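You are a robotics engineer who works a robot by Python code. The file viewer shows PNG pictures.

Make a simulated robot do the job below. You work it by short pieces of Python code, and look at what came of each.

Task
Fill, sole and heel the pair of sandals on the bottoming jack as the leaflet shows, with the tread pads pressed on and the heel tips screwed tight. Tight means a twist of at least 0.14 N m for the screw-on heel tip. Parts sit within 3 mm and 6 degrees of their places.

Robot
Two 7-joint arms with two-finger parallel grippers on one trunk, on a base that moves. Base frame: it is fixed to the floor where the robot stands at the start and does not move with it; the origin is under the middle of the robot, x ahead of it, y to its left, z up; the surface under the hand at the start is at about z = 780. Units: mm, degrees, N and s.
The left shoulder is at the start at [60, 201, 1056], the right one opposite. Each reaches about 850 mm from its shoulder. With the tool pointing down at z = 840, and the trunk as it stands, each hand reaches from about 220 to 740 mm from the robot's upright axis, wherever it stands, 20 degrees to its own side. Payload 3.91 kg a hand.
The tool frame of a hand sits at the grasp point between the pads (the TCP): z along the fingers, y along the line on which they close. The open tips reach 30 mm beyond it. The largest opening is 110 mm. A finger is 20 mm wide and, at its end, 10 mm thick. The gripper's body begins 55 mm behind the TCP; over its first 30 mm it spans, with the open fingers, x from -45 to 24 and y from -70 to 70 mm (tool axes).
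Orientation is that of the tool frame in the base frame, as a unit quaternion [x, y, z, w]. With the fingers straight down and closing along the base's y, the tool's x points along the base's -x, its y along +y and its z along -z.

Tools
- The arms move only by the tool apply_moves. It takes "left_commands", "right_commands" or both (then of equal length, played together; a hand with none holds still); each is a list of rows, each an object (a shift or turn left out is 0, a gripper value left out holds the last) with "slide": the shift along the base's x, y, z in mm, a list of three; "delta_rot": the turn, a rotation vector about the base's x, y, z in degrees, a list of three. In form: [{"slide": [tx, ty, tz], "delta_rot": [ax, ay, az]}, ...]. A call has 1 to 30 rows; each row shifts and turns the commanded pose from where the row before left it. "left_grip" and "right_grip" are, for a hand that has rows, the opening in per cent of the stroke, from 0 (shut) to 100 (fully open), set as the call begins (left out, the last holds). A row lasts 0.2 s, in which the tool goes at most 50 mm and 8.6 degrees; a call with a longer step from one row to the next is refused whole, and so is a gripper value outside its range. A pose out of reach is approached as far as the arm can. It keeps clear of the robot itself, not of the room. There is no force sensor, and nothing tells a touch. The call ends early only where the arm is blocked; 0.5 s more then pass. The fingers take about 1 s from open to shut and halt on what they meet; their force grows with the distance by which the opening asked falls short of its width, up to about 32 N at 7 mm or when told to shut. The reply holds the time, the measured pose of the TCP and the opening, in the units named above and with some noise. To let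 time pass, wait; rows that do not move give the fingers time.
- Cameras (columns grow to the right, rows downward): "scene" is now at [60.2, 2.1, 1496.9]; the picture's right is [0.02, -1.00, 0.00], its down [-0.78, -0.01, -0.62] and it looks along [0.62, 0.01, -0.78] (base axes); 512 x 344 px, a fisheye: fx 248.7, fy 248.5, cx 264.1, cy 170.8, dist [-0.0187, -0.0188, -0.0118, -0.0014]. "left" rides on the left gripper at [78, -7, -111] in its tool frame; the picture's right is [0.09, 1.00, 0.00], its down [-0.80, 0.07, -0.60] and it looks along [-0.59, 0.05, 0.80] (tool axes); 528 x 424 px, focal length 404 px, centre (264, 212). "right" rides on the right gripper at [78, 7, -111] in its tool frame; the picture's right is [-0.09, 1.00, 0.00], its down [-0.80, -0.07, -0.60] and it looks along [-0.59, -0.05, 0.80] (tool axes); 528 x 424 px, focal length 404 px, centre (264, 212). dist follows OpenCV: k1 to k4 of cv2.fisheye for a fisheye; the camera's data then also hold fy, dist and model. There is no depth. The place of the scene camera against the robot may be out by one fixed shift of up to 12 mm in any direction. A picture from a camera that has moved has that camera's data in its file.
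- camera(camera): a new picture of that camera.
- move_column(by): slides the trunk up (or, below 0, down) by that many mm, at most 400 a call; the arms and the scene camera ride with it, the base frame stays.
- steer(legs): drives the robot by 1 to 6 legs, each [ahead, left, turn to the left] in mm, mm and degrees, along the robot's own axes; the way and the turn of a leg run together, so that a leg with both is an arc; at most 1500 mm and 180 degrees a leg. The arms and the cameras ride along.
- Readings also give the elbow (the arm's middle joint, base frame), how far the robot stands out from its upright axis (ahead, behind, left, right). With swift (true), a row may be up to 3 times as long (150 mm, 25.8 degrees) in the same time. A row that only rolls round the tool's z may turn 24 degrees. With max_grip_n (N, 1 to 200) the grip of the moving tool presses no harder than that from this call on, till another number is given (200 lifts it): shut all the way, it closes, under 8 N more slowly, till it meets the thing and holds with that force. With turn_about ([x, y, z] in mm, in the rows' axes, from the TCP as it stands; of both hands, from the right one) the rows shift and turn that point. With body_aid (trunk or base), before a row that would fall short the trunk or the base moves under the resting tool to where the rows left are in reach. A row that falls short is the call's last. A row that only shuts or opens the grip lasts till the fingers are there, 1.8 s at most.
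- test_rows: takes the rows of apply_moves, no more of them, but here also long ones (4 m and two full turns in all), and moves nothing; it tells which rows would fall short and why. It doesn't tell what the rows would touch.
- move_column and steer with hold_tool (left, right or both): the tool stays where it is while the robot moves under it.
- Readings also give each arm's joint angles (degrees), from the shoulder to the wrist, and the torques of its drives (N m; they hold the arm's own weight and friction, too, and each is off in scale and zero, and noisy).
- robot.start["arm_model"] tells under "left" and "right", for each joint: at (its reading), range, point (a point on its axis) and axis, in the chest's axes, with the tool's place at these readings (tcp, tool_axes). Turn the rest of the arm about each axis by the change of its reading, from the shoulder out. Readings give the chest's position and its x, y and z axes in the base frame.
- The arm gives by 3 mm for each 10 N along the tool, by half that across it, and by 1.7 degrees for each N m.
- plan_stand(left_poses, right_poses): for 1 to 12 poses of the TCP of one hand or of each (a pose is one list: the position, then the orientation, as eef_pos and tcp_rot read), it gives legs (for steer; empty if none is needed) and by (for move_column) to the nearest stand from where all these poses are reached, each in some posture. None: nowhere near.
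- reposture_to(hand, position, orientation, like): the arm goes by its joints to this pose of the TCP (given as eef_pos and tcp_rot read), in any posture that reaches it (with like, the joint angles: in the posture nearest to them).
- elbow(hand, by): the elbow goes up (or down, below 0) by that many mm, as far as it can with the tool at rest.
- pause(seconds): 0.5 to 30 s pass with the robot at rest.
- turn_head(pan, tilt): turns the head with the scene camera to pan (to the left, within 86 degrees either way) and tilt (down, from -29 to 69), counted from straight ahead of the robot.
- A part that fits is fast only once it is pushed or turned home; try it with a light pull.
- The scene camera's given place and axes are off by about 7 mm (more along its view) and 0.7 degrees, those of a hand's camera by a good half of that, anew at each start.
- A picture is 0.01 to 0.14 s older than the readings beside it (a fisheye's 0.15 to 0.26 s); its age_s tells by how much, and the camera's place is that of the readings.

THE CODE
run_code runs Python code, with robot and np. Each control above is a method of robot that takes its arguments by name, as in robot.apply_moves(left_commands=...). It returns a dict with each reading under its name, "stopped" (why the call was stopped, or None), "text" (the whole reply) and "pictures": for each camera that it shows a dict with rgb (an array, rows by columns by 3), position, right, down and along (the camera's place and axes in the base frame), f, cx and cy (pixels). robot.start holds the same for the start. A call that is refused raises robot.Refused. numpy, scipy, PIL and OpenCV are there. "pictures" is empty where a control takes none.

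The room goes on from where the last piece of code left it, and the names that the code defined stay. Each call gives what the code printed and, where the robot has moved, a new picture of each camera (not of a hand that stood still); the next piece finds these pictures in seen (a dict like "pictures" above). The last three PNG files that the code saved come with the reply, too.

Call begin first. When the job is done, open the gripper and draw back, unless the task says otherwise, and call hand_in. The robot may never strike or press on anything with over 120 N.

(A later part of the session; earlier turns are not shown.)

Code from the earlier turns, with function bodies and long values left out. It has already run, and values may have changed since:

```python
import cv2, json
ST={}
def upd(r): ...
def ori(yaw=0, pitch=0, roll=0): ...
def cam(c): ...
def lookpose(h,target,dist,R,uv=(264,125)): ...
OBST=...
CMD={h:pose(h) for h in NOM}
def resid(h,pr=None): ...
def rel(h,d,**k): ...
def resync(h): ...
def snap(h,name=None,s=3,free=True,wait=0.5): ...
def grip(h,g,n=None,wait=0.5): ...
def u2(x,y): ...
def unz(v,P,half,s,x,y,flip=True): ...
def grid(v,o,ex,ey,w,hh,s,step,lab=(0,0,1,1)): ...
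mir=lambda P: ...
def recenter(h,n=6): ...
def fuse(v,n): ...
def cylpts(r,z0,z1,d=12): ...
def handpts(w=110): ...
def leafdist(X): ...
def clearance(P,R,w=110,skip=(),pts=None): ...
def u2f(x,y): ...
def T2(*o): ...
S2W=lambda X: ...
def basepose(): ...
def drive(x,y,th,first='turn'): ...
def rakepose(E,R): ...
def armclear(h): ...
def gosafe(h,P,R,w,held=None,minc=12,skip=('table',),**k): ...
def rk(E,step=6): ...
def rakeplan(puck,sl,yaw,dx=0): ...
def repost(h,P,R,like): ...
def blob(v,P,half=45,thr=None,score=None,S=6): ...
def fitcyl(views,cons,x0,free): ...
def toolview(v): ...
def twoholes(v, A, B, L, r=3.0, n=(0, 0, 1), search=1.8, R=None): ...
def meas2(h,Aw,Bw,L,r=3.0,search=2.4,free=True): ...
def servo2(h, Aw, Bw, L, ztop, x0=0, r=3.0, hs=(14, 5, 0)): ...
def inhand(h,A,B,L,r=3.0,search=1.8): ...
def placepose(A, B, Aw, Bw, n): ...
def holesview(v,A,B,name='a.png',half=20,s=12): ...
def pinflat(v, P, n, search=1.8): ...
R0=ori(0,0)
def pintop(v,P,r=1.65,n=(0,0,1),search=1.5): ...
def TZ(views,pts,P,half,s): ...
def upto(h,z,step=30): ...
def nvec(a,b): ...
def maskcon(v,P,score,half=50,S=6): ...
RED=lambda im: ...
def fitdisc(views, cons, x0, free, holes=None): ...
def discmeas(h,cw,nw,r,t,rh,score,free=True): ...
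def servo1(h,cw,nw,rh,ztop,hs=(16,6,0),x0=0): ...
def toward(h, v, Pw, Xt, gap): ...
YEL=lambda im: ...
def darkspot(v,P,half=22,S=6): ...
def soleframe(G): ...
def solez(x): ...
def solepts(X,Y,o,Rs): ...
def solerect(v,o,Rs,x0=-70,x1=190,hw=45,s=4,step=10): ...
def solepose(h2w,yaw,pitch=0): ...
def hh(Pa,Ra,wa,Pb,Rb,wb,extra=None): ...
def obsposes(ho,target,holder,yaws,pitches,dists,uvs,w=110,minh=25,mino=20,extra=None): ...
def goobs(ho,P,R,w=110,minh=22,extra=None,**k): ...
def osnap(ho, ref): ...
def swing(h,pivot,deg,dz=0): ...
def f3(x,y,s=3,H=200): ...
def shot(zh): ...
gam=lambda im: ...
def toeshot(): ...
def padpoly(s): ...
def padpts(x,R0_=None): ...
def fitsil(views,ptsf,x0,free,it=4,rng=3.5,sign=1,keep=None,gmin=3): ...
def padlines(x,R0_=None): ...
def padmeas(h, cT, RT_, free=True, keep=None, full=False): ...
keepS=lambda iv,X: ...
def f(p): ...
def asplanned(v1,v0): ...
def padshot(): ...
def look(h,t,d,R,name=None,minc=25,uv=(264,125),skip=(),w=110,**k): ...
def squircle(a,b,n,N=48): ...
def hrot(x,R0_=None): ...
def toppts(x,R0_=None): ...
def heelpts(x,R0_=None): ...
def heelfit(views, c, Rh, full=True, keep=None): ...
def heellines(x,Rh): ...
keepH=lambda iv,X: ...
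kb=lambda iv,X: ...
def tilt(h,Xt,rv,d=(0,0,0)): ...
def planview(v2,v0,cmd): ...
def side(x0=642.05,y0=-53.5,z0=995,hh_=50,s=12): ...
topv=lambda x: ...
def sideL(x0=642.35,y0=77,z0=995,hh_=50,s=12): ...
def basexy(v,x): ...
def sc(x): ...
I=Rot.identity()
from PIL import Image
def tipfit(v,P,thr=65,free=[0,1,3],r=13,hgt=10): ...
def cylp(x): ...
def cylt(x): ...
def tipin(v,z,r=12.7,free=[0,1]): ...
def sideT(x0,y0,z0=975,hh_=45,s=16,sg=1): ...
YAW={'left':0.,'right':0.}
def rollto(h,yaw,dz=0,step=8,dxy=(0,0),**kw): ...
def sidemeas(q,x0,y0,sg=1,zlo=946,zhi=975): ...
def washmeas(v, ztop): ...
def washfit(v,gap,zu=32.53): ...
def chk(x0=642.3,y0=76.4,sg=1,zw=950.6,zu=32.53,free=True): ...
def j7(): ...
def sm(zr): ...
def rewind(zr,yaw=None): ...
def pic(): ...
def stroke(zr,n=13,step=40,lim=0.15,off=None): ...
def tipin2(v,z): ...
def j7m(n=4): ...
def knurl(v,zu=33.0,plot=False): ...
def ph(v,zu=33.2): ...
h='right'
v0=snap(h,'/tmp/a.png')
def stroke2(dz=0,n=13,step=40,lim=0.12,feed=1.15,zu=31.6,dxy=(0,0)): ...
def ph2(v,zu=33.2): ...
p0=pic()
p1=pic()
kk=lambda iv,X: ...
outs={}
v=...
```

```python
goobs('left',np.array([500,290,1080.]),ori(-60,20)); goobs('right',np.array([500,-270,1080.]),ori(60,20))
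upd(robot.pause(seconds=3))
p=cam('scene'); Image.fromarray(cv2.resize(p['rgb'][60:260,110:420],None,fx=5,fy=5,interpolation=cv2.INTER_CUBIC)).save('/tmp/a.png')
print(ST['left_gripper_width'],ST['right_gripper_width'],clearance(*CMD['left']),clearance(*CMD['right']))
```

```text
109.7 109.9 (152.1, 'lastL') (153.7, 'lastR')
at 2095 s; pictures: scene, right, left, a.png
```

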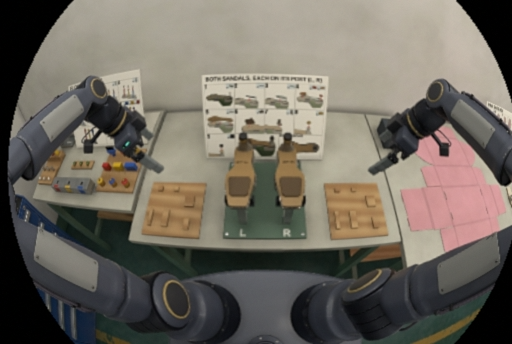

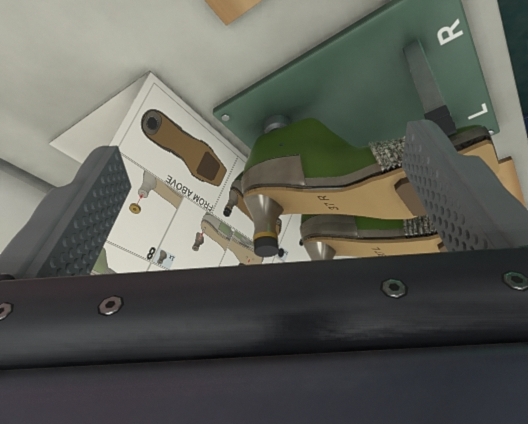

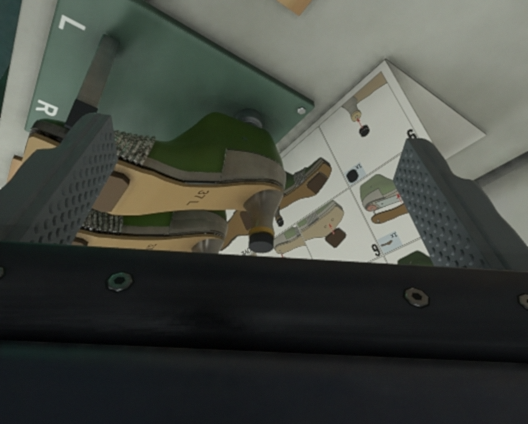

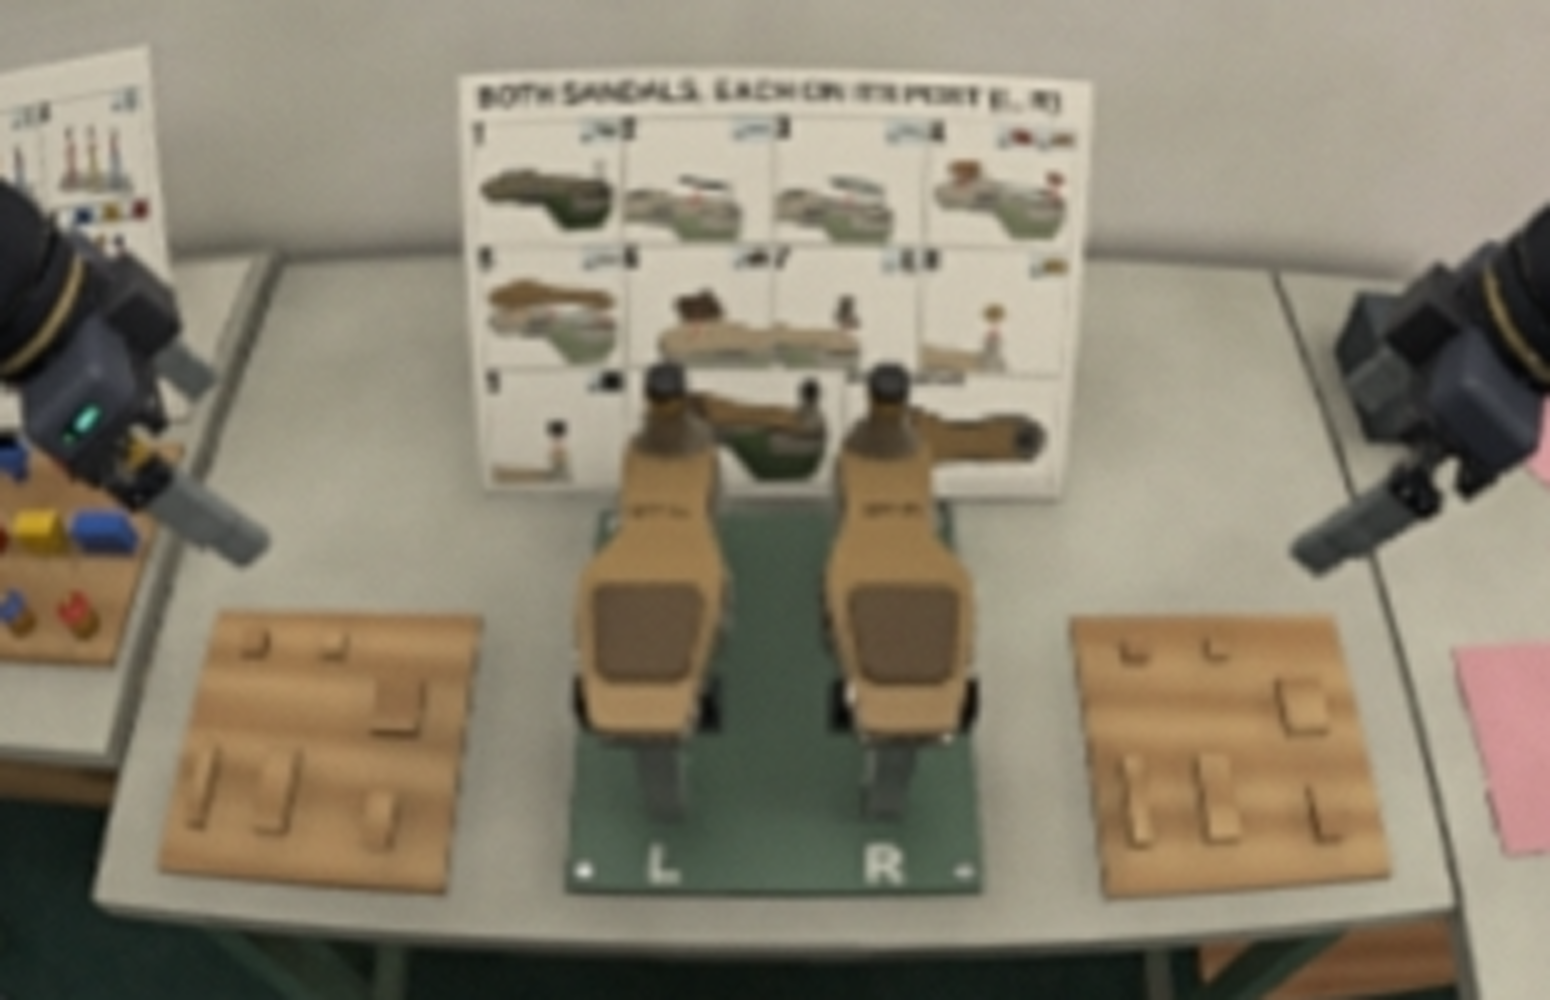

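Request:
hand_in()

```text
Handed in.
```

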